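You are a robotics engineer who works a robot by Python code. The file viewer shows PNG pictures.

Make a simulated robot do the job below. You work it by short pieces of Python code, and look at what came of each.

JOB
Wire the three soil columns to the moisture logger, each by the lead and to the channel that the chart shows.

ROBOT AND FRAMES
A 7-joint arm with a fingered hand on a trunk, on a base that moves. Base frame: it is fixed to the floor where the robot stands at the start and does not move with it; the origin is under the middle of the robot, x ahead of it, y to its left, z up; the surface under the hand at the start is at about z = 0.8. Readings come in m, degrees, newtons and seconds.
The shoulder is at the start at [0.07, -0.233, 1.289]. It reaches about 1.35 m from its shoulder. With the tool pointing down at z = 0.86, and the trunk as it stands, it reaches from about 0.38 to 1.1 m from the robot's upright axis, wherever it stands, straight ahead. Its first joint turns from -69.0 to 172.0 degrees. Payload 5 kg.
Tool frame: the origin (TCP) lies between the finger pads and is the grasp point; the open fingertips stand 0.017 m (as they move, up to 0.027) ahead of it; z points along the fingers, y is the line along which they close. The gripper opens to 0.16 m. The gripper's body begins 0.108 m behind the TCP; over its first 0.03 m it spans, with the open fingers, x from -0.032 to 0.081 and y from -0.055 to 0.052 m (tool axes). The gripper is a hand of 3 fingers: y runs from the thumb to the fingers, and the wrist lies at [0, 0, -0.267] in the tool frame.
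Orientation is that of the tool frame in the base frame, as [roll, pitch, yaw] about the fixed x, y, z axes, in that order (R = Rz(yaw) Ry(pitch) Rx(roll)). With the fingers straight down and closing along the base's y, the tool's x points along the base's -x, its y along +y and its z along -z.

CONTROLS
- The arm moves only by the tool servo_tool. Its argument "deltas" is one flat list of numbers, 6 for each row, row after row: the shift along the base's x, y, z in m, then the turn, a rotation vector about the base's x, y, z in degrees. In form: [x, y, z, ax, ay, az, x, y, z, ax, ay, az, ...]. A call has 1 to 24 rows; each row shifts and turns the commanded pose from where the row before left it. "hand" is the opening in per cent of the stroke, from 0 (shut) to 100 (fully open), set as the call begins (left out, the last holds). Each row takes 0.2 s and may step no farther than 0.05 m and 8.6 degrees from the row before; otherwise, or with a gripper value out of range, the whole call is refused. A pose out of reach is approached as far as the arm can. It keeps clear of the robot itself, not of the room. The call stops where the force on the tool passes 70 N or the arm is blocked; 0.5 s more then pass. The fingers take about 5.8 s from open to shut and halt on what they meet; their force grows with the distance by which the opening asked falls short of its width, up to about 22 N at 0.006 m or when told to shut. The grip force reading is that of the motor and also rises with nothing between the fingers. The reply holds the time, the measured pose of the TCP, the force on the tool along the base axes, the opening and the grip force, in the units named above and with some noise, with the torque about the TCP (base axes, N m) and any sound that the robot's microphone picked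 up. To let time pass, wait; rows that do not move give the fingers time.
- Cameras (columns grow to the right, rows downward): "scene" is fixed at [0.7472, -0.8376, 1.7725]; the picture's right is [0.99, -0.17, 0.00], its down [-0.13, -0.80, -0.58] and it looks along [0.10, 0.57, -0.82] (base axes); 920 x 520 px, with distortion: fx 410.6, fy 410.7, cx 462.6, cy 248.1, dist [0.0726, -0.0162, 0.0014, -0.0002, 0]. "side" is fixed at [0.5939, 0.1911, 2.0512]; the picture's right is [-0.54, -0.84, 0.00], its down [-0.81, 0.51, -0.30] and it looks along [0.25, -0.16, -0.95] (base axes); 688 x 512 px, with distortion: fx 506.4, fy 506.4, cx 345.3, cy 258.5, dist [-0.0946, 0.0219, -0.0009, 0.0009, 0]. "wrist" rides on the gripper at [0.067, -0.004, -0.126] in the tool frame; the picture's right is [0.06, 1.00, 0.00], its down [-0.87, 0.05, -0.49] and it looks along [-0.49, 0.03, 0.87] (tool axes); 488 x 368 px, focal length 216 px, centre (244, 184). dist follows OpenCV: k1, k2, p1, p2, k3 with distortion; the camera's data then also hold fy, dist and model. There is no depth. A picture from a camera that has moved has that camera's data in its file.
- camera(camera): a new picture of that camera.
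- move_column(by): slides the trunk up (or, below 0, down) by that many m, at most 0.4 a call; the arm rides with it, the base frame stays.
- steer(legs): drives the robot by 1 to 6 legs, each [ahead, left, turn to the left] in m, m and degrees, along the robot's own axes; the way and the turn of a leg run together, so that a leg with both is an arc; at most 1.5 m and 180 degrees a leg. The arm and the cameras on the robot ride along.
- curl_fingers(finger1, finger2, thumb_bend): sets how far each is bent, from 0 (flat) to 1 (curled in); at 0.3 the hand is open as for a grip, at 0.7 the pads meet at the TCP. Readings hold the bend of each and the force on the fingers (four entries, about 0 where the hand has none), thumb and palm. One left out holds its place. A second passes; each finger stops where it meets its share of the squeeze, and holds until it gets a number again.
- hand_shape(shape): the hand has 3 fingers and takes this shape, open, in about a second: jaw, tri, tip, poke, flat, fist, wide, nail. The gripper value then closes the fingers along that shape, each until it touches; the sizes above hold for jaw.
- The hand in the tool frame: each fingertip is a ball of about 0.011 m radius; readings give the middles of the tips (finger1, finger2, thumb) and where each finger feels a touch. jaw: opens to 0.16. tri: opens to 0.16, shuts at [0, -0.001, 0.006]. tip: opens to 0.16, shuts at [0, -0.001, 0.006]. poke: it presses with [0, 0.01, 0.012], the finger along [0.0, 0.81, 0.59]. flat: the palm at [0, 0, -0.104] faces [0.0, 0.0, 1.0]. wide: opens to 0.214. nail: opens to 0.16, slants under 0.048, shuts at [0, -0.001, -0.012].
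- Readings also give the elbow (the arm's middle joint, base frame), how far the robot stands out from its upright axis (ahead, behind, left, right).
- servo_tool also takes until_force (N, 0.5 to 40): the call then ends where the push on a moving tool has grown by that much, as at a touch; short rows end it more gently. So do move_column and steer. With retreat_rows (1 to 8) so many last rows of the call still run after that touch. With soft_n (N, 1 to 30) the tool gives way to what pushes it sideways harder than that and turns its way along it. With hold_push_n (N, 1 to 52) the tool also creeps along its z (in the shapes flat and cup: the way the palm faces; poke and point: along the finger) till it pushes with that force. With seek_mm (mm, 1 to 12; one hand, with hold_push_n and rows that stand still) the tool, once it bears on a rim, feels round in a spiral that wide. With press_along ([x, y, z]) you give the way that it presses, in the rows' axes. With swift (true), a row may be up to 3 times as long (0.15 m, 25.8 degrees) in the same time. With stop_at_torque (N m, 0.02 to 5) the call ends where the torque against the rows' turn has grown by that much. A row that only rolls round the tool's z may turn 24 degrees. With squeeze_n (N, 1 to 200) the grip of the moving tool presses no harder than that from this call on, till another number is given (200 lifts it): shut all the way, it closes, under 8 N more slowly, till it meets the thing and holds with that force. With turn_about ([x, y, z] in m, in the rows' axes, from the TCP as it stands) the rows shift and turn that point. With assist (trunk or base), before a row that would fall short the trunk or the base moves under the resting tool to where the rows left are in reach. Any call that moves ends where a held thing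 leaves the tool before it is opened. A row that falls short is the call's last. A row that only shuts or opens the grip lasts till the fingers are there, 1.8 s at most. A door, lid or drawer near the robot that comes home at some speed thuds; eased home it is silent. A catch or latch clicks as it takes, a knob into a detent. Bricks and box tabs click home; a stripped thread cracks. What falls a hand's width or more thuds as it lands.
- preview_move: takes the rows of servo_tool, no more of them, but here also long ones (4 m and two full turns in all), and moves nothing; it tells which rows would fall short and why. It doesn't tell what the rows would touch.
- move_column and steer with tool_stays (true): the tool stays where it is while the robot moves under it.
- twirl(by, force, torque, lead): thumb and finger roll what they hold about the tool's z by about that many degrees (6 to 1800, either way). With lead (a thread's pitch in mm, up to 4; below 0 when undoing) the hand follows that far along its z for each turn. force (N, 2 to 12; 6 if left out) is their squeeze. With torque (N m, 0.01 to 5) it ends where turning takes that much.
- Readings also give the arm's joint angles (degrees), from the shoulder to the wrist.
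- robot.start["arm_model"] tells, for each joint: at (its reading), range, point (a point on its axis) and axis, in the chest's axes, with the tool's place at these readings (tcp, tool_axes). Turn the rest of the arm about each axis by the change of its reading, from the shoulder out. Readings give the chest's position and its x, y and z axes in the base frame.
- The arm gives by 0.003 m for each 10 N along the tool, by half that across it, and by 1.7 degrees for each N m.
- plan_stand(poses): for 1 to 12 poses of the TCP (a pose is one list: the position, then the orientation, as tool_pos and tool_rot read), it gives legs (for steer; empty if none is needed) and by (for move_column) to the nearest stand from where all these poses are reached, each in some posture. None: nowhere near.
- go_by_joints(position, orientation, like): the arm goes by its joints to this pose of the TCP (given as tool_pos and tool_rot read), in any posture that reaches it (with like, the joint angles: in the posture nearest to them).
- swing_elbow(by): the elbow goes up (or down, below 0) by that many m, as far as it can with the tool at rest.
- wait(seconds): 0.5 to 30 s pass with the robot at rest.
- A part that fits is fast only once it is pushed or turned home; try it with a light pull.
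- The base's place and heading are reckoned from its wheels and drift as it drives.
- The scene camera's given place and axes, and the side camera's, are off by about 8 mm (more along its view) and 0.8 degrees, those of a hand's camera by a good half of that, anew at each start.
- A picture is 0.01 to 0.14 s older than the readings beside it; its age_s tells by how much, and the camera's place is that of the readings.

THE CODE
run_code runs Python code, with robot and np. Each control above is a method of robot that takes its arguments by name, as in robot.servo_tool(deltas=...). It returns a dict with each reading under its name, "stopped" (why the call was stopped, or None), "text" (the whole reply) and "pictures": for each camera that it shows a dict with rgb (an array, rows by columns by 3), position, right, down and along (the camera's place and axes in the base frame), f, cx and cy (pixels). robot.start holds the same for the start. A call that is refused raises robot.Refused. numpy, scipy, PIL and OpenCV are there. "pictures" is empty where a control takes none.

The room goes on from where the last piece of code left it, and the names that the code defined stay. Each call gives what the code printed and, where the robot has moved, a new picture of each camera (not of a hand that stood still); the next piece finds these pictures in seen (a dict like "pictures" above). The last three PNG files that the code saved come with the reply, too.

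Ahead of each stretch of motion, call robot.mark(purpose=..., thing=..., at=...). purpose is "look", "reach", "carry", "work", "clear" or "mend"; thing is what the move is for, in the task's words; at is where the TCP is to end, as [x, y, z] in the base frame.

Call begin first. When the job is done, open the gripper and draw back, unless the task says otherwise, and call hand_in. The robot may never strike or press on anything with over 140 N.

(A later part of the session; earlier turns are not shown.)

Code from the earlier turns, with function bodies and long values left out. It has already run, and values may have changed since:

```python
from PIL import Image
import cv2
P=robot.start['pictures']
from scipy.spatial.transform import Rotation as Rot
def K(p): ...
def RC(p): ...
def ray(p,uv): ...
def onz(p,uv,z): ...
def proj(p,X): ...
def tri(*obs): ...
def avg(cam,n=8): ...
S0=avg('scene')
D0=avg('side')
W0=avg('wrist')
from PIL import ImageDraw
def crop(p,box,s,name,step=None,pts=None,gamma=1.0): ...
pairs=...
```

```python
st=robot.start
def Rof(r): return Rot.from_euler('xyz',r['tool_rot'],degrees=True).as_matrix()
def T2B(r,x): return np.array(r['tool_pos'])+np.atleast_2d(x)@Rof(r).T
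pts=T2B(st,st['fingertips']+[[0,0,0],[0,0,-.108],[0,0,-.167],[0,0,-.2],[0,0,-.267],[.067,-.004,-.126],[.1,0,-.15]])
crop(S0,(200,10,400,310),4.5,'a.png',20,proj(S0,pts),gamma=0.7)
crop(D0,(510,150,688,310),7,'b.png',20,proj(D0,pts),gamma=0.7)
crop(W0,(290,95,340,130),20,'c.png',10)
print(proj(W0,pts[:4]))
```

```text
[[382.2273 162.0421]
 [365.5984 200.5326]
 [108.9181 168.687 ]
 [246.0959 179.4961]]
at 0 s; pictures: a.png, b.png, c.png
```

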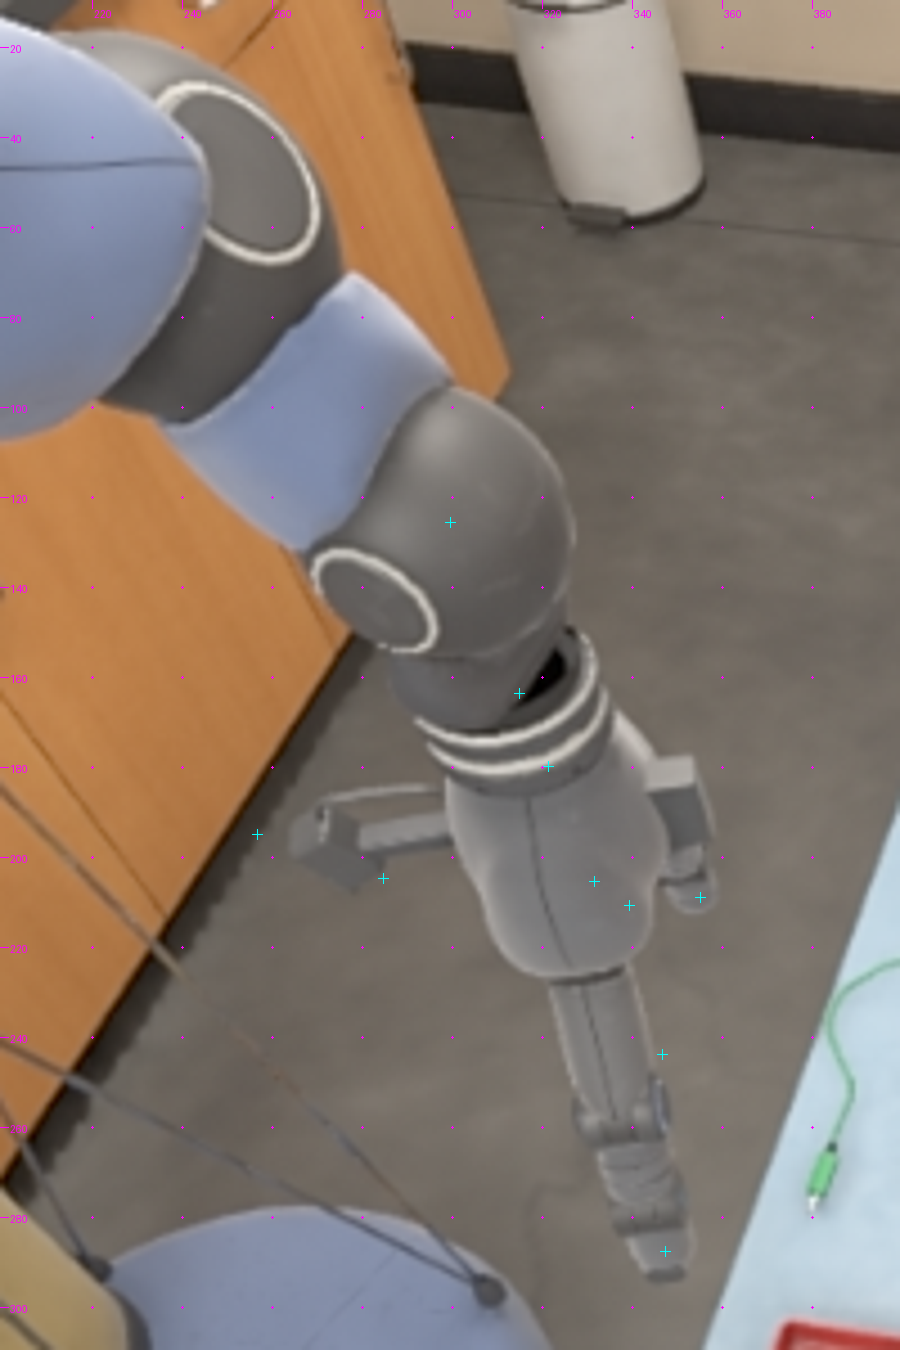

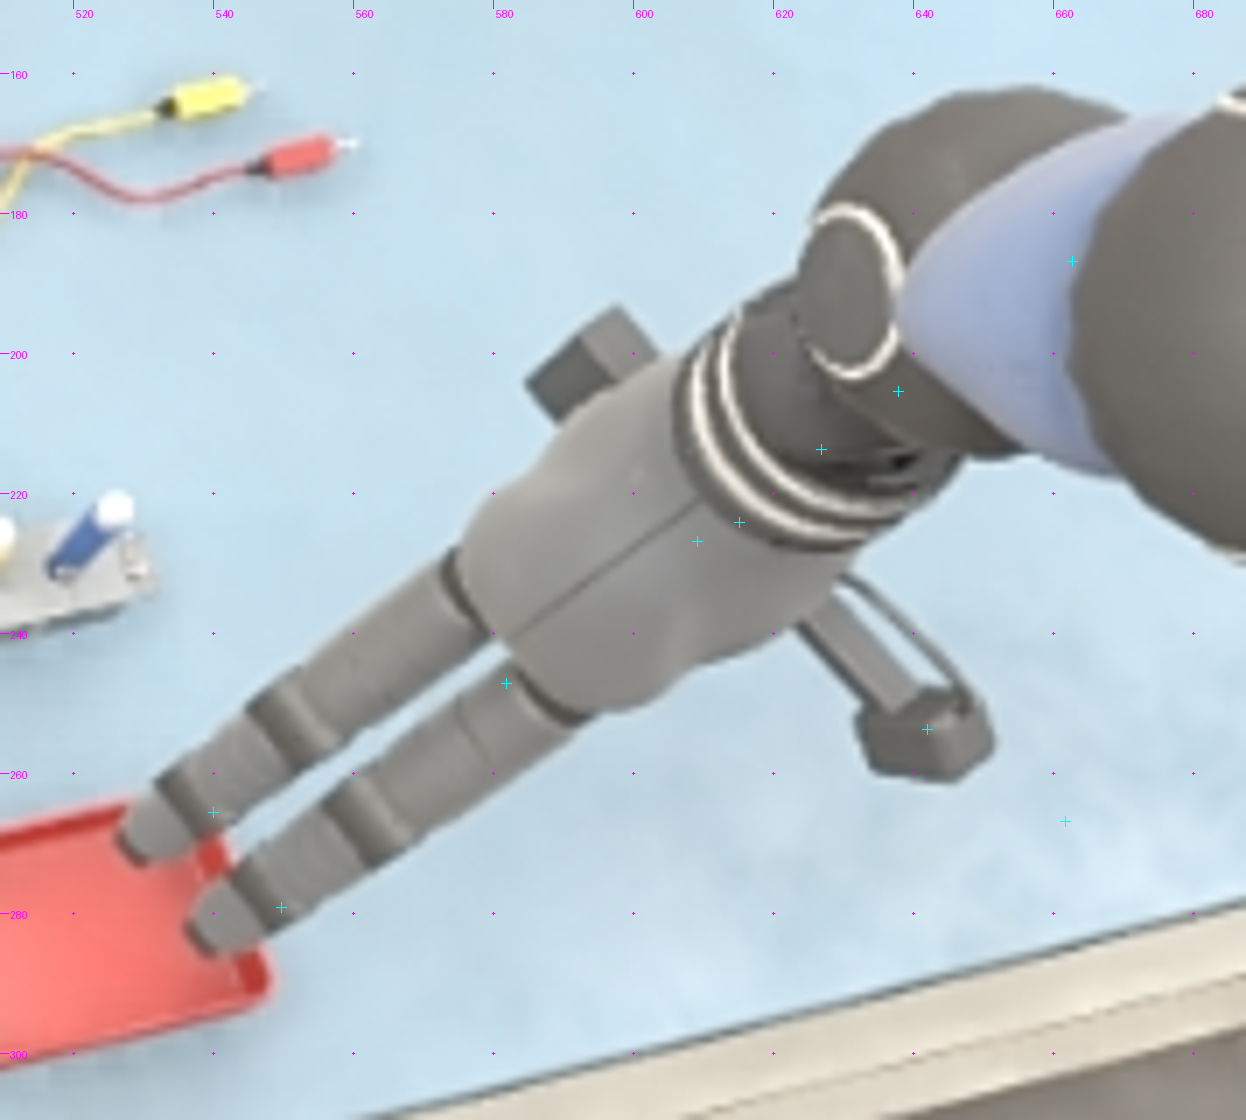

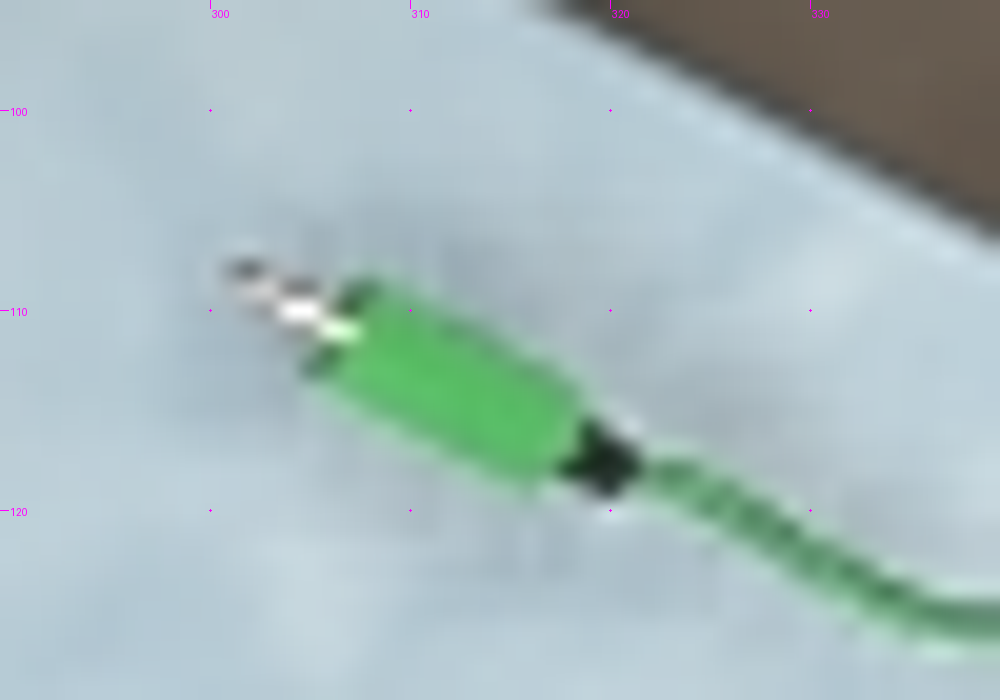

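```python
from scipy.optimize import least_squares
def blob(p,uv,col,r=9):
    a=np.asarray(p['rgb']).astype(float); u,v=int(round(uv[0])),int(round(uv[1]))
    s=a[v-r:v+r+1,u-r:u+r+1]; R,G,B=s[...,0],s[...,1],s[...,2]
    m={'r':R-(G+B)/2,'g':G-(R+B)/2,'y':(R+G)/2-B}[col]
    m=cv2.resize(m,None,fx=8,fy=8,interpolation=cv2.INTER_CUBIC)
    t=(m>(m.max()+np.median(m))/2).astype('uint8')
    t=cv2.morphologyEx(t,cv2.MORPH_OPEN,cv2.getStructuringElement(cv2.MORPH_ELLIPSE,(23,23)))
    yy,xx=np.nonzero(t); return (u-r+(xx.mean()+.5)/8-.5, v-r+(yy.mean()+.5)/8-.5)
obs={k:{'S':a,'D':b} for k,(a,b) in pairs.items()}
for k,c,w in [('green A','g',(459.5,187.5)),('green B','g',(312,113.5)),('red A','r',(270.5,234.5)),('red B','r',None),('yel A','y',(272.5,245)),('yel B','y',None)]:
    obs[k]['S']=blob(S0,obs[k]['S'],c,11); obs[k]['D']=blob(D0,obs[k]['D'],c)
    if w: obs[k]['W']=blob(W0,w,c)
    print(k,obs[k])
obs['sonde top']['W']=(325.3,213.7); obs['clay top']['W']=(332.5,308)
def pert(p,x):
    q=dict(p); R=Rot.from_rotvec(x[3:]).as_matrix()@RC(p); q['position']=p['position']+x[:3]; q['right'],q['down'],q['along']=R.T; return q
names=list(obs); X0=np.array([tri((S0,obs[k]['S']),(D0,obs[k]['D']))[0] for k in names])
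tips=T2B(st,st['fingertips'])
def res(x):
    cams={'S':pert(S0,x[:6]),'D':pert(D0,x[6:12]),'W':pert(W0,x[12:18])}; X=dict(zip(names,x[19:].reshape(-1,3))); r=[]
    for k in names:
        for c,uv in obs[k].items(): r+=list((proj(cams[c],X[k])[0]-uv)/(0.4 if k[-2:] in(' A',' B') else 0.8))
    for k in ['green A','green B','red A','red B','yel A','yel B']: r.append((X[k][2]-x[18]-0.0065)/0.0005)
    r.append((X['table FL'][2]-x[18])/0.001)
    for a,b in [('logger top FL','logger top FR'),('logger top FL','logger top BL'),('logger top FL','logger top BR'),('sign top L','sign top R'),('sign bot L','sign bot R'),('clay top','sand top'),('clay top','loam top')]: r.append((X[a][2]-X[b][2])/0.0005)
    r+=list((proj(cams['S'],tips[2])[0]-(346,285))/2)
    r+=list((proj(cams['D'],tips[0])[0]-(543.5,279))/2)+list((proj(cams['D'],tips[1])[0]-(533.5,266))/2)
    r+=list((proj(cams['W'],tips[0])[0]-(378.5,162))/2)+list((proj(cams['W'],tips[2])[0]-(108,163))/3)
    for i,s in ((0,1),(6,1),(12,.55)): r+=list(x[i:i+3]/(0.007*s))+list(x[i+3:i+6]/np.radians(0.6*s))
    return np.array(r)
sol=least_squares(res,np.r_[np.zeros(18),0.8,X0.ravel()]); x=sol.x
print(sol.cost,x[:18].reshape(3,6)*[1,1,1,57.3,57.3,57.3],x[18])
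cS,cD=x[:6].copy(),x[6:12].copy(); S1,D1=pert(S0,cS),pert(D0,cD); ZT=x[18]
XX=dict(zip(names,x[19:].reshape(-1,3)))
for a,b in [(onz(S1,(434.5,91),ZT),onz(S1,(285,505),ZT)),(onz(S1,(563,103),ZT),onz(S1,(541,500),ZT)),(XX['logger top FL'],XX['logger top FR']),(XX['logger top BL'],XX['logger top BR']),(XX['sand top'],XX['clay top'])]:
    d=a-b; print(np.degrees(np.arctan2(d[1],d[0]))-90)
TH=-19.4; RT=Rot.from_euler('z',TH,degrees=True).as_matrix(); U,V,Z=RT.T
def tb(X): return np.asarray(X)@RT
def bt(X): return np.asarray(X)@RT.T
for k in names: print(k,tb(XX[k]))
for k,a in {'signbase BR':(503,215),'signbase BL':(507,124.5),'signbase FR':(442,211),'g1':(500,194),'g2':(503,140),'g1f':(459,192),'tb1':(563,103),'tf2':(285,505)}.items(): print(k,tb(onz(S1,a,ZT+0.004)))
def onplane(p,uv,X,n):
    o,v=ray(p,uv); return o+v*((X-o)@n)/(v@n)
sv=XX['sign top L']-XX['sign top R']; sv/=np.linalg.norm(sv)
print('g1 top',tb(onplane(S1,(488.5,157),onz(S1,(500,194),ZT+.004),sv)))
for uv in [(212.5,236.5),(226.7,233),(210,233),(224.5,230),(239,227),(253.5,224),(282,217.7)]: print('face',tb(onplane(D1,uv,XX['logger top FL'],U)))
print('clay box',[tb(onplane(S1,uv,XX['clay top']-V*0.017,V)) for uv in [(517.3,197.5),(516.3,204),(527.5,205)]])
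print('floor base',[tb(onz(D1,uv,0.0)) for uv in [(225,410),(688,290)]])
```

```text
green A {'S': (np.float64(420.28312398703406), np.float64(159.55885332252836)), 'D': (np.float64(292.8340075957728), np.float64(355.7498761558785)), 'W': (np.float64(459.4423721071864), np.float64(188.68988530247665))}
green B {'S': (np.float64(382.2516936188811), np.float64(270.1991368006993)), 'D': (np.float64(465.97294905008636), np.float64(317.08477979274613)), 'W': (np.float64(312.2567686357243), np.float64(114.05136544772621))}
red A {'S': (np.float64(508.00412346842603), np.float64(264.317507068803)), 'D': (np.float64(401.5344937865497), np.float64(202.2451571637427)), 'W': (np.float64(270.3272712127943), np.float64(235.06777543314084))}
red B {'S': (np.float64(484.93908129406884), np.float64(434.37624429697223)), 'D': (np.float64(552.3779591836735), np.float64(171.81994897959183))}
yel A {'S': (np.float64(520.8814747431506), np.float64(258.4113334760274)), 'D': (np.float64(388.9589263371911), np.float64(193.1320573975602)), 'W': (np.float64(272.71044413601663), np.float64(243.97519083969465))}
yel B {'S': (np.float64(501.63350125944584), np.float64(423.5872953400504)), 'D': (np.float64(539.0894444444444), np.float64(163.64018518518517))}
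18.30836021433405 [[ 0.0009 -0.0013 -0.0034 -0.4552  0.5657 -0.7284]
 [-0.0008  0.0037 -0.0005 -0.8191 -0.0923 -0.7822]
 [ 0.0001  0.002   0.0015 -0.2739 -0.3054  0.5824]] 0.7965467507304704
-20.254368604462044
-20.128361687867027
-20.14240280411012
-20.390585594218535
-20.178883748801752
logger top FL [1.0098 0.6182 0.8938]
logger top FR [1.0067 0.3781 0.8938]
logger top BL [1.11   0.6155 0.8939]
logger top BR [1.1059 0.3762 0.8938]
clay top [1.0736 0.3035 0.9292]
sand top [1.08   0.7767 0.9292]
loam top [1.0787 0.6871 0.9292]
sign top L [0.9007 0.6809 1.0598]
sign top R [0.9305 0.2621 1.0598]
sign bot R [0.7792 0.2515 0.8046]
sign bot L [0.7474 0.6656 0.8046]
green A [0.6707 0.4558 0.8032]
green B [0.6619 0.0123 0.803 ]
red A [1.0032 0.0853 0.8032]
red B [ 0.9946 -0.355   0.8031]
yel A [1.0362 0.1104 0.8028]
yel B [ 1.0278 -0.3276  0.803 ]
sonde top [0.7752 0.0457 0.9976]
table FL [0.641  0.8454 0.7964]
chart bot R [1.1137 0.3094 0.9652]
chart top R [1.1158 0.3087 1.2062]
signbase BR [0.9705 0.2614 0.8005]
signbase BL [0.9403 0.6818 0.8005]
signbase FR [0.7842 0.2487 0.8005]
g1 [0.9522 0.345  0.8005]
g2 [0.9348 0.5976 0.8005]
g1f [0.8229 0.3339 0.8005]
tb1 [1.1346 0.8328 0.8005]
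tf2 [ 0.6226 -0.5366  0.8005]
g1 top [0.9093 0.342  0.9519]
face [1.0098 0.5902 0.8397]
face [1.0098 0.5527 0.8415]
face [1.0098 0.5905 0.8651]
face [1.0098 0.5537 0.8634]
face [1.0098 0.5167 0.8617]
face [1.0098 0.4796 0.86  ]
face [1.0098 0.4058 0.8594]
clay box [array([1.0059, 0.2865, 0.8577]), array([1.0059, 0.2865, 0.8287]), array([1.0392, 0.2865, 0.8299])]
floor base [array([0.6385, 0.8082, 0.    ]), array([ 0.6384, -1.2237,  0.    ])]
at 0 s; pictures: none, as the robot has not moved
```

```python
TH=-20.2; RT=Rot.from_euler('z',TH,degrees=True).as_matrix(); U,V,Z=RT.T
for k in names: print(k,tb(XX[k]))
AM=robot.start['arm_model']
def fk(q):
    R=np.eye(3);t=np.zeros(3);P=[];A=[]
    for i in range(7):
        p=R@np.array(AM['point'][i])+t; a=R@np.array(AM['axis'][i]); P.append(p);A.append(a)
        Ri=Rot.from_rotvec(a/np.linalg.norm(a)*np.radians(q[i]-AM['at'][i])).as_matrix()
        R=Ri@R; t=Ri@(t-p)+p
    return R@np.array(AM['tcp'])+t,R@np.array(AM['tool_axes']).T,np.array(P)
rng=np.array(AM['range'])
def ik(pos,R,chest,hd,q0):
    Rc=Rot.from_euler('z',hd,degrees=True).as_matrix(); p=Rc.T@(pos-chest); Rr=Rc.T@R
    def f(q):
        a,b,_=fk(q); return np.r_[(a-p)*1000,Rot.from_matrix(b@Rr.T).as_rotvec()*300,(q-q0)*0.02*np.array([1,1,1,1,1,1,.1])]
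    s=least_squares(f,np.clip(q0,rng[:,0]+1,rng[:,1]-1),bounds=(rng[:,0],rng[:,1])); return s.x,np.linalg.norm(s.fun[:6]),fk(s.x)[2]@Rc.T+chest
def Rtool(ang,tilt):
    # ang: the way the plug's pin points, degrees from bench u; tilt: wrist leans toward the pin
    a=np.radians(ang+TH); d=np.array([np.cos(a),np.sin(a),0]); t=np.radians(tilt)
    z=-Z*np.cos(t)-d*np.sin(t); x=-d*np.cos(t)+Z*np.sin(t); return np.array([x,np.cross(z,x),z]).T
poses={'redA':((1.0,.10,.81),90),'loam':((.98,.70,.845),0),'sand':((.98,.79,.845),0),'ch2':((.98,.57,.845),0),'clay':((.98,.32,.845),0),'yelB':((1.0,.07,.81),-90),'grA':((.664,.465,.81),90),'grB':((.69,.42,.81),-90),'grhigh':((.8,.78,1.15),-30)}
for stand,hd,dz in [((.22,.55),0,0),((.22,.55),-20,0),((.22,.6),-20,0.1),((.2,.65),-35,0)]:
    print(stand,hd,dz); ch=bt([*stand,1.288+dz])
    for k,(p,a) in poses.items():
        q,e,Pj=ik(bt(p),Rtool(a,8),ch,hd,np.array(AM['at'])); print('  ',k,q.round(0),round(e,1),'elb',tb(Pj[3]).round(2),'j5',tb(Pj[4]).round(3))
```

```text
logger top FL [1.0011 0.6323 0.8938]
logger top FR [1.0014 0.3922 0.8938]
logger top BL [1.1013 0.6309 0.8939]
logger top BR [1.1005 0.3916 0.8938]
clay top [1.0693 0.3185 0.9292]
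sand top [1.0691 0.7917 0.9292]
loam top [1.069  0.7021 0.9292]
sign top L [0.8911 0.6934 1.0598]
sign top R [0.9268 0.2751 1.0598]
sign bot R [0.7756 0.2624 0.8046]
sign bot L [0.738  0.676  0.8046]
green A [0.6642 0.4651 0.8032]
green B [0.6617 0.0215 0.803 ]
red A [1.0019 0.0993 0.8032]
red B [ 0.9995 -0.3411  0.8031]
yel A [1.0345 0.1249 0.8028]
yel B [ 1.0323 -0.3132  0.803 ]
sonde top [0.7744 0.0565 0.9976]
table FL [0.6292 0.8543 0.7964]
chart bot R [1.1093 0.3249 0.9652]
chart top R [1.1114 0.3243 1.2062]
(0.22, 0.55) 0 0
   redA [-46. 119.   6. 104. -50.   6. -39.] 0.0 elb [ 0.74 -0.02  1.46] j5 [0.993 0.156 1.166]
   loam [-66. 147.  45. 107. -45.  16.  92.] 77.4 elb [0.88 0.25 1.47] j5 [0.973 0.594 1.23 ]
   sand [-66. 147.  47. 108. -40.  15.  95.] 133.2 elb [0.88 0.25 1.47] j5 [0.962 0.606 1.245]
   ch2 [-66. 147.  40. 104. -50.  19.  86.] 3.9 elb [0.88 0.25 1.46] j5 [0.997 0.567 1.203]
   clay [-53. 132.  19. 108. -47.  18.  69.] 0.0 elb [0.81 0.09 1.49] j5 [1.002 0.331 1.201]
   yelB [-35. 106.   3.  98. -51.  15. 127.] 0.0 elb [ 0.66 -0.11  1.4 ] j5 [0.985 0.04  1.167]
   grA [-66. 147.  34. 144. -51. -14.  25.] 22.2 elb [0.88 0.25 1.46] j5 [0.711 0.505 1.17 ]
   grB [-53. 147.  -3. 144.  -6. -20. 172.] 21.3 elb [0.84 0.21 1.54] j5 [0.734 0.343 1.152]
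   grhigh [-66. 147.  86. 118. -76.  27. 140.] 41.1 elb [0.88 0.26 1.49] j5 [0.809 0.678 1.495]
(0.22, 0.55) -20 0
   redA [-64. 146.  23.  96. -44.  13. -35.] 0.0 elb [0.73 0.02 1.47] j5 [0.983 0.162 1.163]
   loam [-66. 147.  53. 116. -35.  10.  84.] 242.6 elb [0.74 0.04 1.47] j5 [0.883 0.392 1.268]
   sand [-66. 147.  55. 117. -32.   9.  87.] 303.9 elb [0.74 0.05 1.47] j5 [0.87  0.402 1.277]
   ch2 [-66. 147.  50. 112. -41.  12.  79.] 161.0 elb [0.74 0.04 1.47] j5 [0.906 0.372 1.253]
   clay [-66. 147.  41. 102. -51.  19.  65.] 32.5 elb [0.74 0.04 1.46] j5 [0.971 0.299 1.215]
   yelB [-64. 135.  26.  91. -38.  23. 135.] 0.0 elb [ 0.67 -0.06  1.44] j5 [0.974 0.047 1.163]
   grA [-66. 147.  44. 141. -49.  -8.   6.] 98.1 elb [0.74 0.04 1.47] j5 [0.698 0.38  1.211]
   grB [-66. 147.  33. 137. -33. -12. 172.] 28.3 elb [0.74 0.03 1.46] j5 [0.717 0.335 1.158]
   grhigh [-66. 147.  85. 124. -53.  22. 135.] 183.0 elb [0.74 0.05 1.49] j5 [0.776 0.474 1.467]
(0.22, 0.6) -20 0.1
   redA [-66. 147.  11.  94. -28.  11. -34.] 35.7 elb [0.74 0.08 1.55] j5 [0.952 0.142 1.191]
   loam [-66. 147.  44. 116. -29.   7.  80.] 256.2 elb [0.74 0.09 1.56] j5 [0.88  0.403 1.31 ]
   sand [-66. 147.  46. 118. -27.   6.  83.] 314.4 elb [0.74 0.09 1.57] j5 [0.868 0.419 1.324]
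   ch2 [-66. 147.  39. 112. -32.   9.  76.] 179.5 elb [0.74 0.09 1.56] j5 [0.9   0.374 1.288]
   clay [-66. 147.  28. 102. -36.  15.  64.] 63.7 elb [0.74 0.08 1.56] j5 [0.949 0.277 1.241]
   yelB [-66. 147.   0.  89.  -6.  24. 148.] 25.1 elb [0.73 0.07 1.55] j5 [0.945 0.046 1.181]
   grA [-66. 147.  28. 138. -35. -15.  -6.] 120.9 elb [0.74 0.08 1.56] j5 [0.706 0.362 1.237]
   grB [-66. 147.  19. 134. -20. -14. 164.] 52.4 elb [0.74 0.08 1.55] j5 [0.717 0.312 1.198]
   grhigh [-66. 147.  75. 126. -50.  17. 131.] 158.5 elb [0.74 0.1  1.58] j5 [0.784 0.515 1.498]
(0.2, 0.65) -35 0
   redA [-66. 147.  34.  91. -43.  11. -49.] 77.8 elb [0.57 0.02 1.46] j5 [0.89  0.122 1.198]
   loam [-66. 147.  55. 119. -33.   8.  73.] 311.7 elb [0.57 0.03 1.47] j5 [0.78  0.346 1.279]
   sand [-66. 147.  57. 121. -30.   7.  76.] 369.8 elb [0.57 0.03 1.47] j5 [0.765 0.36  1.287]
   ch2 [-66. 147.  53. 114. -37.  10.  68.] 235.5 elb [0.57 0.03 1.47] j5 [0.807 0.32  1.268]
   clay [-66. 147.  46. 102. -46.  16.  54.] 120.9 elb [0.57 0.02 1.47] j5 [0.868 0.236 1.245]
   yelB [-66. 147.  27.  84. -30.  27. 131.] 58.6 elb [0.57 0.02 1.46] j5 [0.894 0.046 1.185]
   grA [-66. 147.  46. 137. -48.  -8. -12.] 110.1 elb [0.57 0.02 1.47] j5 [0.648 0.36  1.216]
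   grB [-66. 147.  40. 131. -37.  -4. 161.] 36.3 elb [0.57 0.02 1.46] j5 [0.68  0.323 1.182]
   grhigh [-66. 147.  85. 127. -49.  22. 124.] 223.4 elb [0.57 0.03 1.49] j5 [0.7   0.439 1.462]
at 0 s; pictures: none, as the robot has not moved
```

```python
def best(pos,R,ch,hd):
    Rc=Rot.from_euler('z',hd,degrees=True).as_matrix(); p=Rc.T@(pos-ch); Rr=Rc.T@R
    def f(q):
        a,b,_=fk(q); m=np.minimum(q-rng[:,0],rng[:,1]-q)
        return np.r_[(a-p)*1000,Rot.from_matrix(b@Rr.T).as_rotvec()*300,np.maximum(0,25-m)*0.03,(q-AM['at'])*0.003]
    s=least_squares(f,np.array(AM['at']),max_nfev=25); q=s.x
    return q,np.minimum(q-rng[:,0],rng[:,1]-q).min()
import time;t=time.time()
for stand,hd,dz in [((.2,.8),0,0),((.2,.9),0,0),((.2,.65),15,0),((.2,.55),25,0),((.25,.5),35,0),((.25,.55),45,0),((.2,.55),25,-.1)]:
    ch=bt([*stand,1.288+dz]); out=[]
    for k,(p,a) in poses.items():
        q,m=best(bt(p),Rtool(a,8),ch,hd); out.append('%s %d(j%d)'%(k,m,1+np.argmin(np.minimum(q-rng[:,0],rng[:,1]-q))))
    print(stand,hd,dz,ch[:2],out)
print(time.time()-t)
print('stool',tb(onz(D1,(67,318),0.55)),'cab',tb(onz(S1,(436,92),0)),tb(onz(S1,(280,150),0)),tb(onz(S1,(200,272),0)))
```

```text
(0.2, 0.8) 0 0 [0.4639 0.6817] ['redA 24(j1)', 'loam 4(j1)', 'sand 0(j1)', 'ch2 10(j1)', 'clay 24(j1)', 'yelB 24(j5)', 'grA 0(j4)', 'grB 7(j4)', 'grhigh 12(j2)']
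(0.2, 0.9) 0 0 [0.4985 0.7756] ['redA 23(j1)', 'loam 9(j1)', 'sand 4(j1)', 'ch2 16(j1)', 'clay 28(j1)', 'yelB 17(j1)', 'grA 3(j4)', 'grB 14(j4)', 'grhigh 13(j4)']
(0.2, 0.65) 15 0 [0.4121 0.541 ] ['redA 24(j2)', 'loam 8(j1)', 'sand 3(j1)', 'ch2 17(j1)', 'clay 30(j2)', 'yelB 33(j2)', 'grA -6(j4)', 'grB -1(j4)', 'grhigh 14(j2)']
(0.2, 0.55) 25 0 [0.3776 0.4471] ['redA 24(j2)', 'loam 10(j1)', 'sand 5(j1)', 'ch2 22(j1)', 'clay 26(j2)', 'yelB 27(j2)', 'grA -8(j4)', 'grB -5(j4)', 'grhigh 15(j2)']
(0.25, 0.5) 35 0 [0.4073 0.3829] ['redA 22(j2)', 'loam 19(j1)', 'sand 11(j1)', 'ch2 23(j4)', 'clay 21(j4)', 'yelB 23(j2)', 'grA -13(j4)', 'grB -13(j4)', 'grhigh 12(j4)']
(0.25, 0.55) 45 0 [0.4245 0.4298] ['redA 27(j2)', 'loam 23(j4)', 'sand 27(j5)', 'ch2 19(j4)', 'clay 19(j2)', 'yelB -168(j7)', 'grA -18(j4)', 'grB -133(j7)', 'grhigh 4(j4)']
(0.2, 0.55) 25 -0.1 [0.3776 0.4471] ['redA 22(j2)', 'loam 18(j1)', 'sand 11(j2)', 'ch2 26(j5)', 'clay 24(j2)', 'yelB 21(j2)', 'grA -14(j4)', 'grB -11(j4)', 'grhigh 11(j2)']
2.2599775791168213
stool [0.9614 1.1393 0.55  ] cab [0.3462 1.9723 0.    ] [-0.4828  1.2234  0.    ] [-0.4936  0.3229  0.    ]
at 0 s; pictures: none, as the robot has not moved
```

```python
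rs=[]
for su in (0.03,0.1):
  for sv_ in (0.45,0.6,0.75):
    for hd in (10,20,30):
      for dz in (0,-0.1):
        ch=bt([su,sv_,1.288+dz]); out=[];ms=[]
        for k,(p,a) in poses.items():
            if k in('loam','ch2','clay'): continue
            q,m=best(bt(p),Rtool(a,8),ch,hd); ms.append(m); out.append('%s %d(j%d)'%(k,m,1+np.argmin(np.minimum(q-rng[:,0],rng[:,1]-q))))
        rs.append((min(ms),su,sv_,hd,dz,out))
for r in sorted(rs,reverse=True)[:14]: print(r)
```

```text
(np.float64(10.261020712419878), 0.03, 0.75, 30, 0, ['redA 36(j2)', 'sand 17(j1)', 'yelB 44(j2)', 'grA 10(j4)', 'grB 18(j4)', 'grhigh 20(j2)'])
(np.float64(7.257848114942249), 0.03, 0.75, 20, -0.1, ['redA 32(j2)', 'sand 13(j1)', 'yelB 24(j5)', 'grA 7(j4)', 'grB 15(j4)', 'grhigh 12(j2)'])
(np.float64(6.355927325961545), 0.03, 0.75, 30, -0.1, ['redA 30(j2)', 'sand 24(j5)', 'yelB 38(j5)', 'grA 6(j4)', 'grB 14(j2)', 'grhigh 13(j2)'])
(np.float64(6.121738844247034), 0.03, 0.6, 30, 0, ['redA 28(j2)', 'sand 6(j1)', 'yelB 40(j2)', 'grA 7(j4)', 'grB 12(j4)', 'grhigh 18(j2)'])
(np.float64(5.750218168325212), 0.03, 0.75, 20, 0, ['redA 33(j5)', 'sand 5(j1)', 'yelB 24(j5)', 'grA 11(j4)', 'grB 18(j4)', 'grhigh 18(j2)'])
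(np.float64(4.254363768572176), 0.03, 0.6, 20, -0.1, ['redA 24(j2)', 'sand 4(j2)', 'yelB 35(j2)', 'grA 5(j4)', 'grB 9(j4)', 'grhigh 7(j2)'])
(np.float64(4.001710588597774), 0.1, 0.75, 20, 0, ['redA 27(j2)', 'sand 9(j1)', 'yelB 41(j2)', 'grA 4(j4)', 'grB 11(j4)', 'grhigh 19(j2)'])
(np.float64(3.450160101025432), 0.03, 0.75, 10, -0.1, ['redA 24(j2)', 'sand 3(j2)', 'yelB 22(j1)', 'grA 9(j4)', 'grB 16(j4)', 'grhigh 7(j2)'])
(np.float64(3.3597256099762944), 0.1, 0.75, 30, 0, ['redA 32(j2)', 'sand 23(j1)', 'yelB 37(j2)', 'grA 3(j4)', 'grB 12(j4)', 'grhigh 17(j4)'])
(np.float64(3.0421783722998725), 0.03, 0.6, 30, -0.1, ['redA 20(j5)', 'sand 13(j1)', 'yelB 32(j2)', 'grA 3(j4)', 'grB 8(j4)', 'grhigh 12(j2)'])
(np.float64(1.5299162795584351), 0.1, 0.75, 10, 0, ['redA 24(j1)', 'sand 1(j1)', 'yelB 33(j1)', 'grA 5(j4)', 'grB 12(j4)', 'grhigh 14(j2)'])
(np.float64(1.3314306489517378), 0.1, 0.6, 20, 0, ['redA 24(j2)', 'sand 1(j1)', 'yelB 35(j2)', 'grA 2(j4)', 'grB 5(j4)', 'grhigh 13(j2)'])
(np.float64(1.202341036951907), 0.1, 0.75, 10, -0.1, ['redA 24(j2)', 'sand 7(j2)', 'yelB 34(j5)', 'grA 1(j4)', 'grB 8(j4)', 'grhigh 10(j2)'])
(np.float64(0.08021681135275571), 0.1, 0.6, 30, 0, ['redA 25(j2)', 'sand 9(j1)', 'yelB 33(j2)', 'grA 0(j4)', 'grB 4(j4)', 'grhigh 19(j2)'])
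at 0 s; pictures: none, as the robot has not moved
```

```python
L=robot.start
def show(r,tag=''):
    global L; L=r
    R=RT.T@Rof(r)
    print(tag,'t',r['clock'],'tcp',tb(r['tool_pos']),'rot',r['tool_rot'],'F',tb(r['contact_force']).round(1),'T',tb(r['torque']).round(2),'gap',r['finger_gap'],'gf',r['grip_force'],'stop',r['stopped'])
    for ln in r['text'].split('\n'):
        if ln.split(':')[0] not in robot.start.keys(): print('   >',ln)
    return r
def leg(goal,hd):
    x,y,h=L['robot x, y, heading']; th=hd-h; d=Rot.from_euler('z',-(h+th/2),degrees=True).apply([goal[0]-x,goal[1]-y,0])/np.sinc(th/360)
    return [float(d[0]),float(d[1]),float(th)]
G=bt([0.07,0.82,0])
robot.mark(purpose='reach',thing='green lead, first plug',at=bt([0.664,0.461,0.80]).tolist())
l=leg(G,30)
show(robot.steer(legs=[[v*0.48 for v in l]])); print(L['robot x, y, heading'])
if not L['stopped']:
    W1=avg('wrist',4)
    show(robot.steer(legs=[leg(G,30)],tool_stays=True)); print(L['text'])
```

```text
t 2.6 tcp [0.7888 0.4427 1.1485] rot [179.9, 0.0, -165.4] F [-0.6 -0.7  0.6] T [-0.05 -0.02  0.04] gap 0.1601 gf 0.1 stop None
[0.2137, 0.3402, 14.7]
 t 12.8 tcp [0.7895 0.447  1.1499] rot [179.8, -0.3, -165.0] F [-1.3 -0.6  0.7] T [-0.02 -0.02  0.  ] gap 0.1601 gf 0.0 stop None
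clock: 12.8
tool_pos: [0.8953, 0.1469, 1.1499]
tool_rot: [179.8, -0.3, -165.0]
contact_force: [-1.4, -0.1, 0.7]
torque: [-0.02, -0.01, 0.0]
finger_gap: 0.1601
grip_force: 0.0
shape: jaw
bend: [0.3, 0.3, 0.3]
finger forces: [0.1, 0.0, 0.1, 0.0, 0.0, 0.0]
fingertips: [[0.0149, 0.0892, 0.0068], [-0.0151, 0.0906, 0.0061], [-0.0001, -0.0921, 0.0047]]
joint angles: [51.4, 138.7, -55.7, 121.6, -79.9, 26.8, 9.0]
elbow: [0.464, 0.0848, 1.556]
trunk travel left (down, up): [-0.679, 0.261]
robot x, y, heading: [0.3483, 0.7395, 30.3]
stands out: [0.28, 0.319, 0.28, 0.893]
chest position: [0.3546, 0.7352, 1.2889]
chest axes: [[0.8653, 0.5013, 0.0002], [-0.5013, 0.8653, 0.0057], [0.0027, -0.0051, 1.0]]
at 13 s; pictures: scene, wrist, side
```

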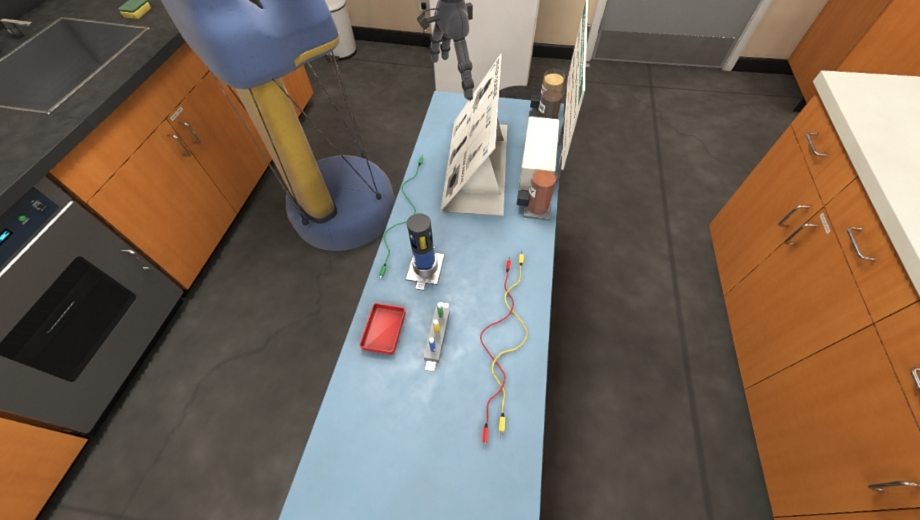

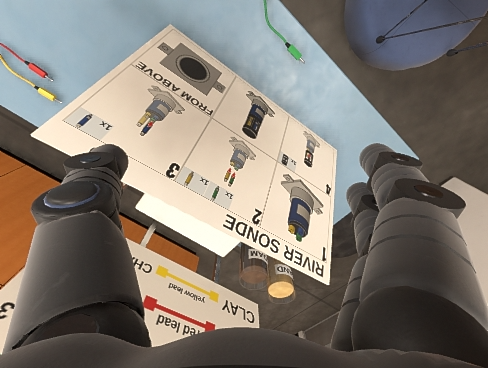

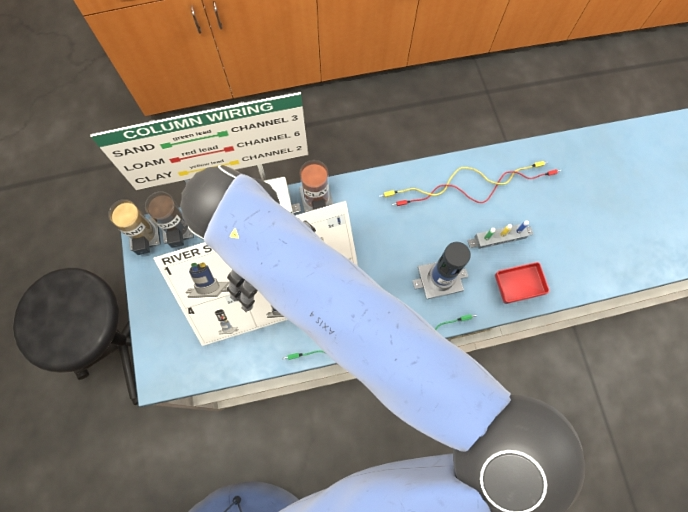

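```python
W2=avg('wrist',6)
ks=['green A','red A','yel A','sign top L','sign top R','sign bot L','sign bot R','sand top','loam top','logger top BL','logger top BR']
pp=proj(W2,[XX[k] for k in ks]); print(dict(zip(ks,pp.round(1).tolist())))
crop(W2,(0,0,400,368),3.5,'a.png',20,pp)
for k,c,uv in [('green A','g',(294,52)),('red A','r',(37,70)),('yel A','y',(46,94))]:
    b=blob(W2,uv,c,15); print(k,b,tb(onz(W2,b,ZT+.0065)),tb(XX[k]))
from scipy.spatial.transform import Slerp
def rows_for(wps,start=None,ds=0.03,da=7.0,nmin=1,smooth=True):
    # wps: list of (bench position, R or None); returns servo rows along a rounded path
    p0,R0=start if start else (np.array(L['tool_pos']),Rof(L))
    Ps=[p0];Rs=[R0]
    for p,R in wps: Ps.append(bt(p));Rs.append(Rs[-1] if R is None else R)
    Rs=Rot.from_matrix(np.array(Rs));Ps=np.array(Ps)
    c=[0]
    for i in range(len(Ps)-1): c.append(c[-1]+max(np.linalg.norm(Ps[i+1]-Ps[i])/ds,np.degrees((Rs[i+1]*Rs[i].inv()).magnitude())/da,1e-3))
    n=max(int(np.ceil(c[-1]))+(1 if smooth and c[-1]>2 else 0),nmin); w=np.ones(n)
    if smooth and c[-1]>2: w[0]=w[-1]=.5
    s=np.r_[0,np.cumsum(w)]/w.sum()*c[-1]; s=np.clip(s,0,c[-1])
    P=np.array([np.interp(s,c,Ps[:,i]) for i in range(3)]).T; R=Slerp(c,Rs)(s)
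    rows=np.c_[np.diff(P,axis=0),(R[1:]*R[:-1].inv()).as_rotvec(degrees=True)]
    return rows,P,R
def prev(wps,**k):
    rows,_,_=rows_for(wps,**k); r=robot.preview_move(deltas=rows.ravel().tolist()); print(len(rows),r['text'])
def go(wps,ds=0.03,da=7.0,nmin=1,tag='',**k):
    rows,_,_=rows_for(wps,ds=ds,da=da,nmin=nmin)
    for i in range(0,len(rows),24):
        r=show(robot.servo_tool(deltas=rows[i:i+24].ravel().tolist(),**k),tag)
        if r['stopped']: break
    return r
prev([((0.664,0.461,0.87),Rtool(90,8))])
```

```text
{'green A': [293.0, 51.5], 'red A': [34.8, 72.3], 'yel A': [44.4, 95.2], 'sign top L': [326.7, 285.0], 'sign top R': [27.9, 138.3], 'sign bot L': [335.5, 148.5], 'sign bot R': [166.9, 24.9], 'sand top': [280.8, 289.7], 'loam top': [253.7, 275.0], 'logger top BL': [223.1, 257.9], 'logger top BR': [133.7, 209.1]}
green A (np.float64(294.2925280855048), np.float64(51.678294195662346)) [0.6629 0.4672 0.803 ] [0.6642 0.4651 0.8032]
red A (np.float64(36.625687991422446), np.float64(69.7868209435311)) [0.9952 0.1008 0.803 ] [1.0019 0.0993 0.8032]
yel A (np.float64(46.23863219991206), np.float64(93.60221859885681)) [1.0288 0.1271 0.803 ] [1.0345 0.1249 0.8028]
12 every row is in reach
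fingertips at the last pose, as now bent (base frame): [[0.691, 0.22, 0.867], [0.701, 0.248, 0.863], [0.867, 0.172, 0.866]]
at 13 s; pictures: scene, wrist, side, a.png
```

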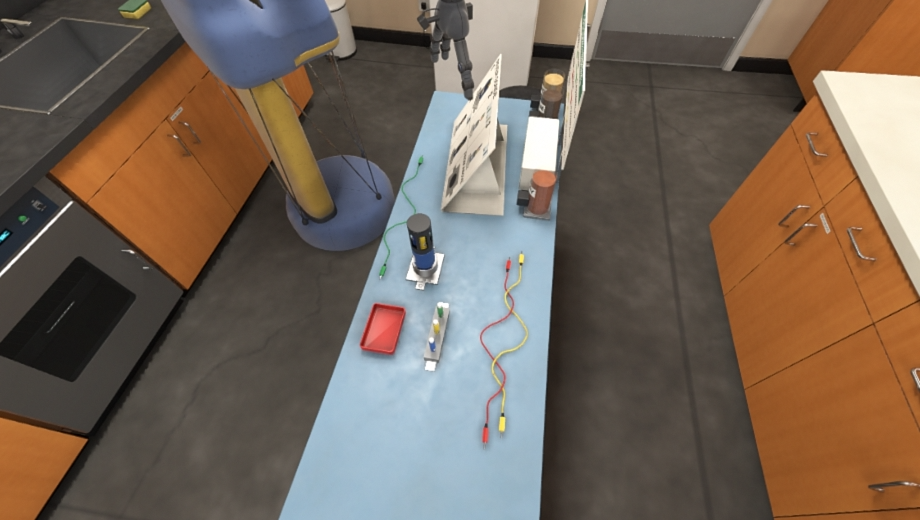

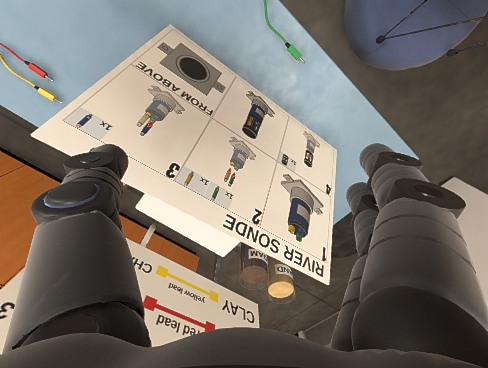

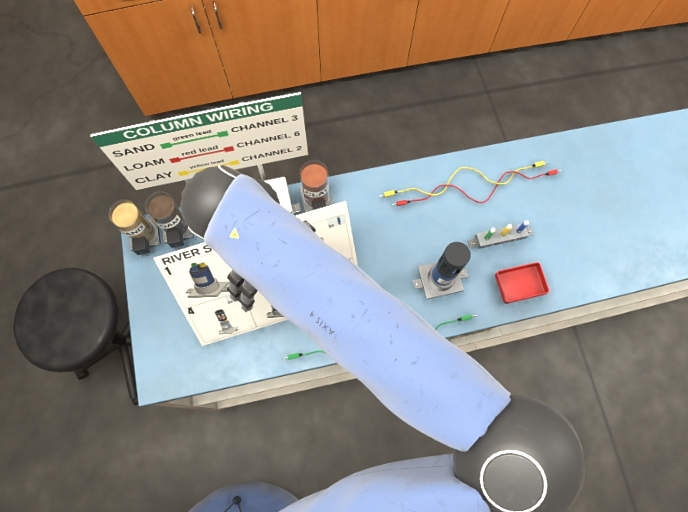

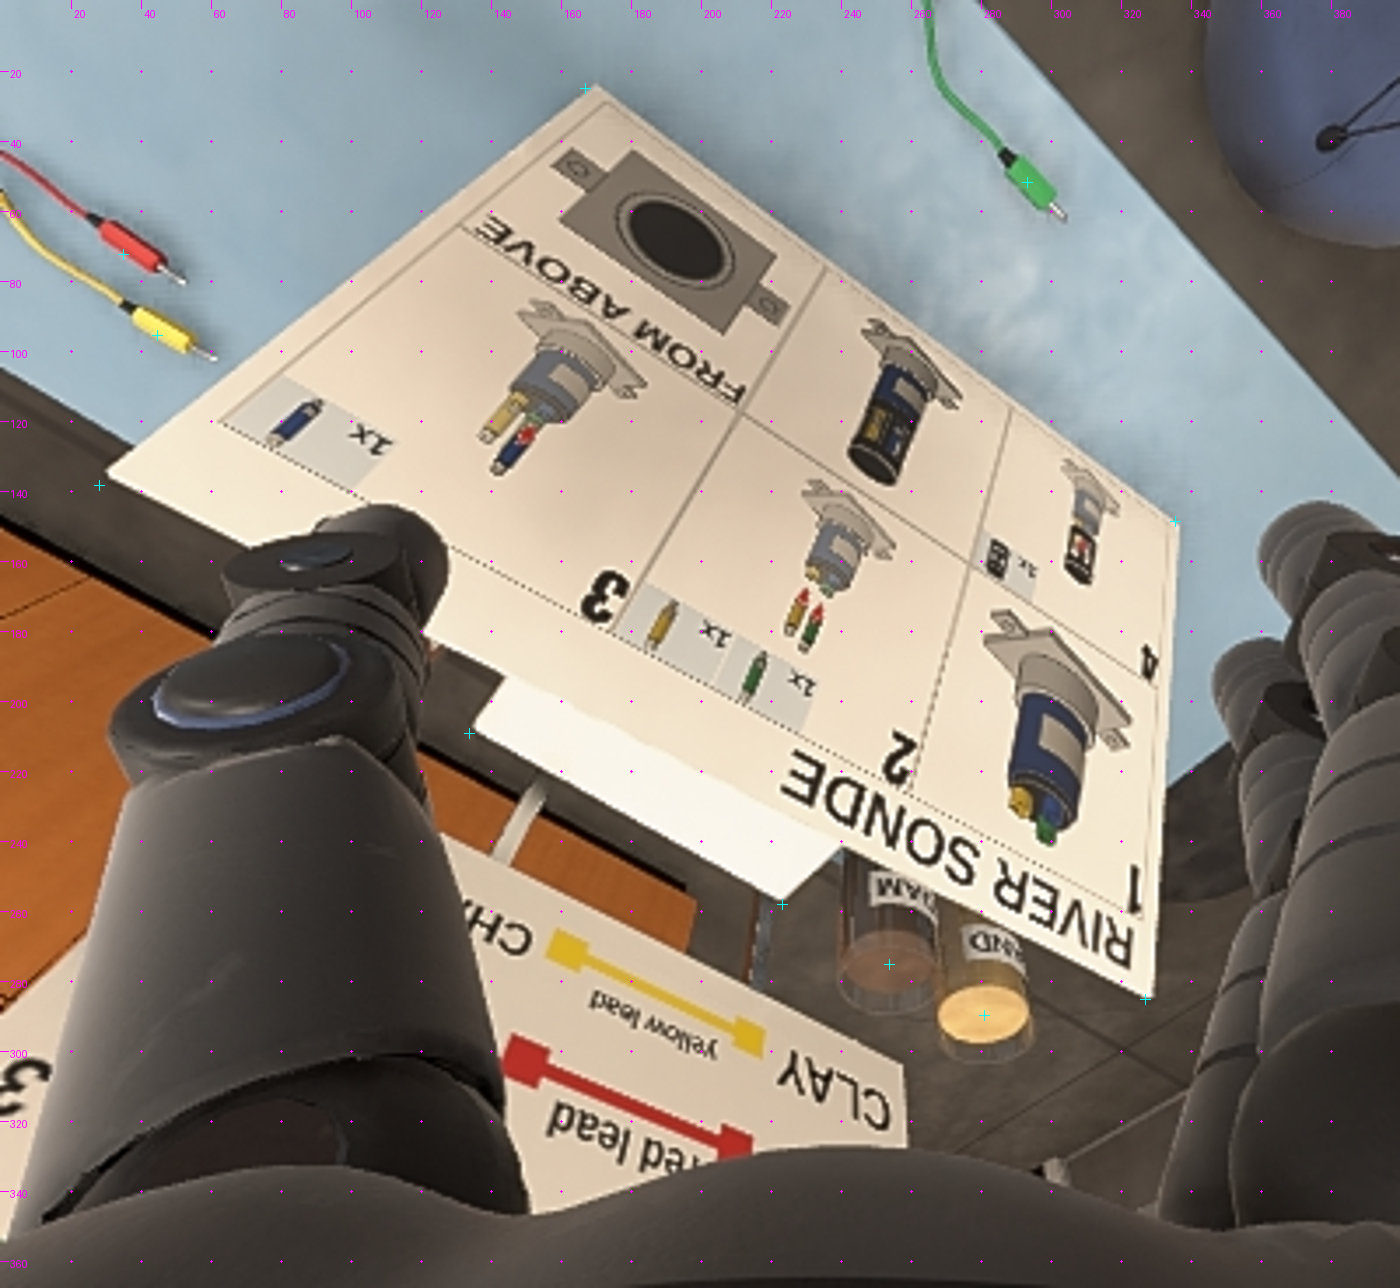

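```python
a=tb(onz(W2,(286,42.5),ZT+.006));b=tb(onz(W2,(304,62),ZT+.006)); ang=np.degrees(np.arctan2(*(b-a)[1::-1])); print(a,b,ang)
show(robot.hand_shape(shape='nail')); print(L['fingertips'],L['bend'])
go([((0.663,0.463,0.845),Rtool(ang,8))],nmin=22,hand=17)
print(L['text'])
W3=avg('wrist',6); L3=L
crop(W3,(124,40,364,260),5,'a.png',20,proj(W3,T2B(L,L['fingertips'])),gamma=.8)
```

```text
[0.6621 0.4451 0.8025] [0.6631 0.4937 0.8025] 88.90193409581103
 t 13.7 tcp [0.7894 0.4467 1.1498] rot [179.8, -0.2, -165.0] F [ 1.  -0.1 -0.7] T [ 0.01 -0.01 -0.03] gap 0.1601 gf 0.0 stop None
[[0.0149, 0.0892, 0.0068], [-0.0151, 0.0906, 0.0061], [-0.0001, -0.0921, 0.0047]] [0.3, 0.3, 0.3]
 t 19.1 tcp [0.6621 0.4641 0.847 ] rot [-179.9, -7.9, -111.2] F [ 0.7 -0.2 -0.4] T [-0.03  0.02 -0.01] gap 0.0285 gf 0.0 stop None
   > joints allow a turn about the tool's z of: [200.0, -140.0]
clock: 19.1
tool_pos: [0.7816, 0.2069, 0.847]
tool_rot: [-179.9, -7.9, -111.2]
contact_force: [0.6, -0.4, -0.4]
torque: [-0.02, 0.03, -0.01]
finger_gap: 0.0285
grip_force: 0.0
shape: nail
bend: [0.68, 0.68, 0.54]
finger forces: [0.0, 0.1, 0.0, 0.0, 0.0, 0.0]
fingertips: [[0.0151, 0.024, -0.0121], [-0.0148, 0.0239, -0.012], [0.0003, -0.0262, -0.0134]]
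joint angles: [52.2, 127.9, -93.1, 138.2, -57.2, -12.7, -30.7]
elbow: [0.547, 0.0442, 1.4801]
joints allow a turn about the tool's z of: [200.0, -140.0]
trunk travel left (down, up): [-0.679, 0.261]
robot x, y, heading: [0.3483, 0.7394, 30.3]
stands out: [0.28, 0.28, 0.28, 0.789]
chest position: [0.3546, 0.7348, 1.2887]
chest axes: [[0.8653, 0.5013, 0.0003], [-0.5013, 0.8653, 0.006], [0.0027, -0.0053, 1.0]]
at 19 s; pictures: scene, wrist, side, a.png
```

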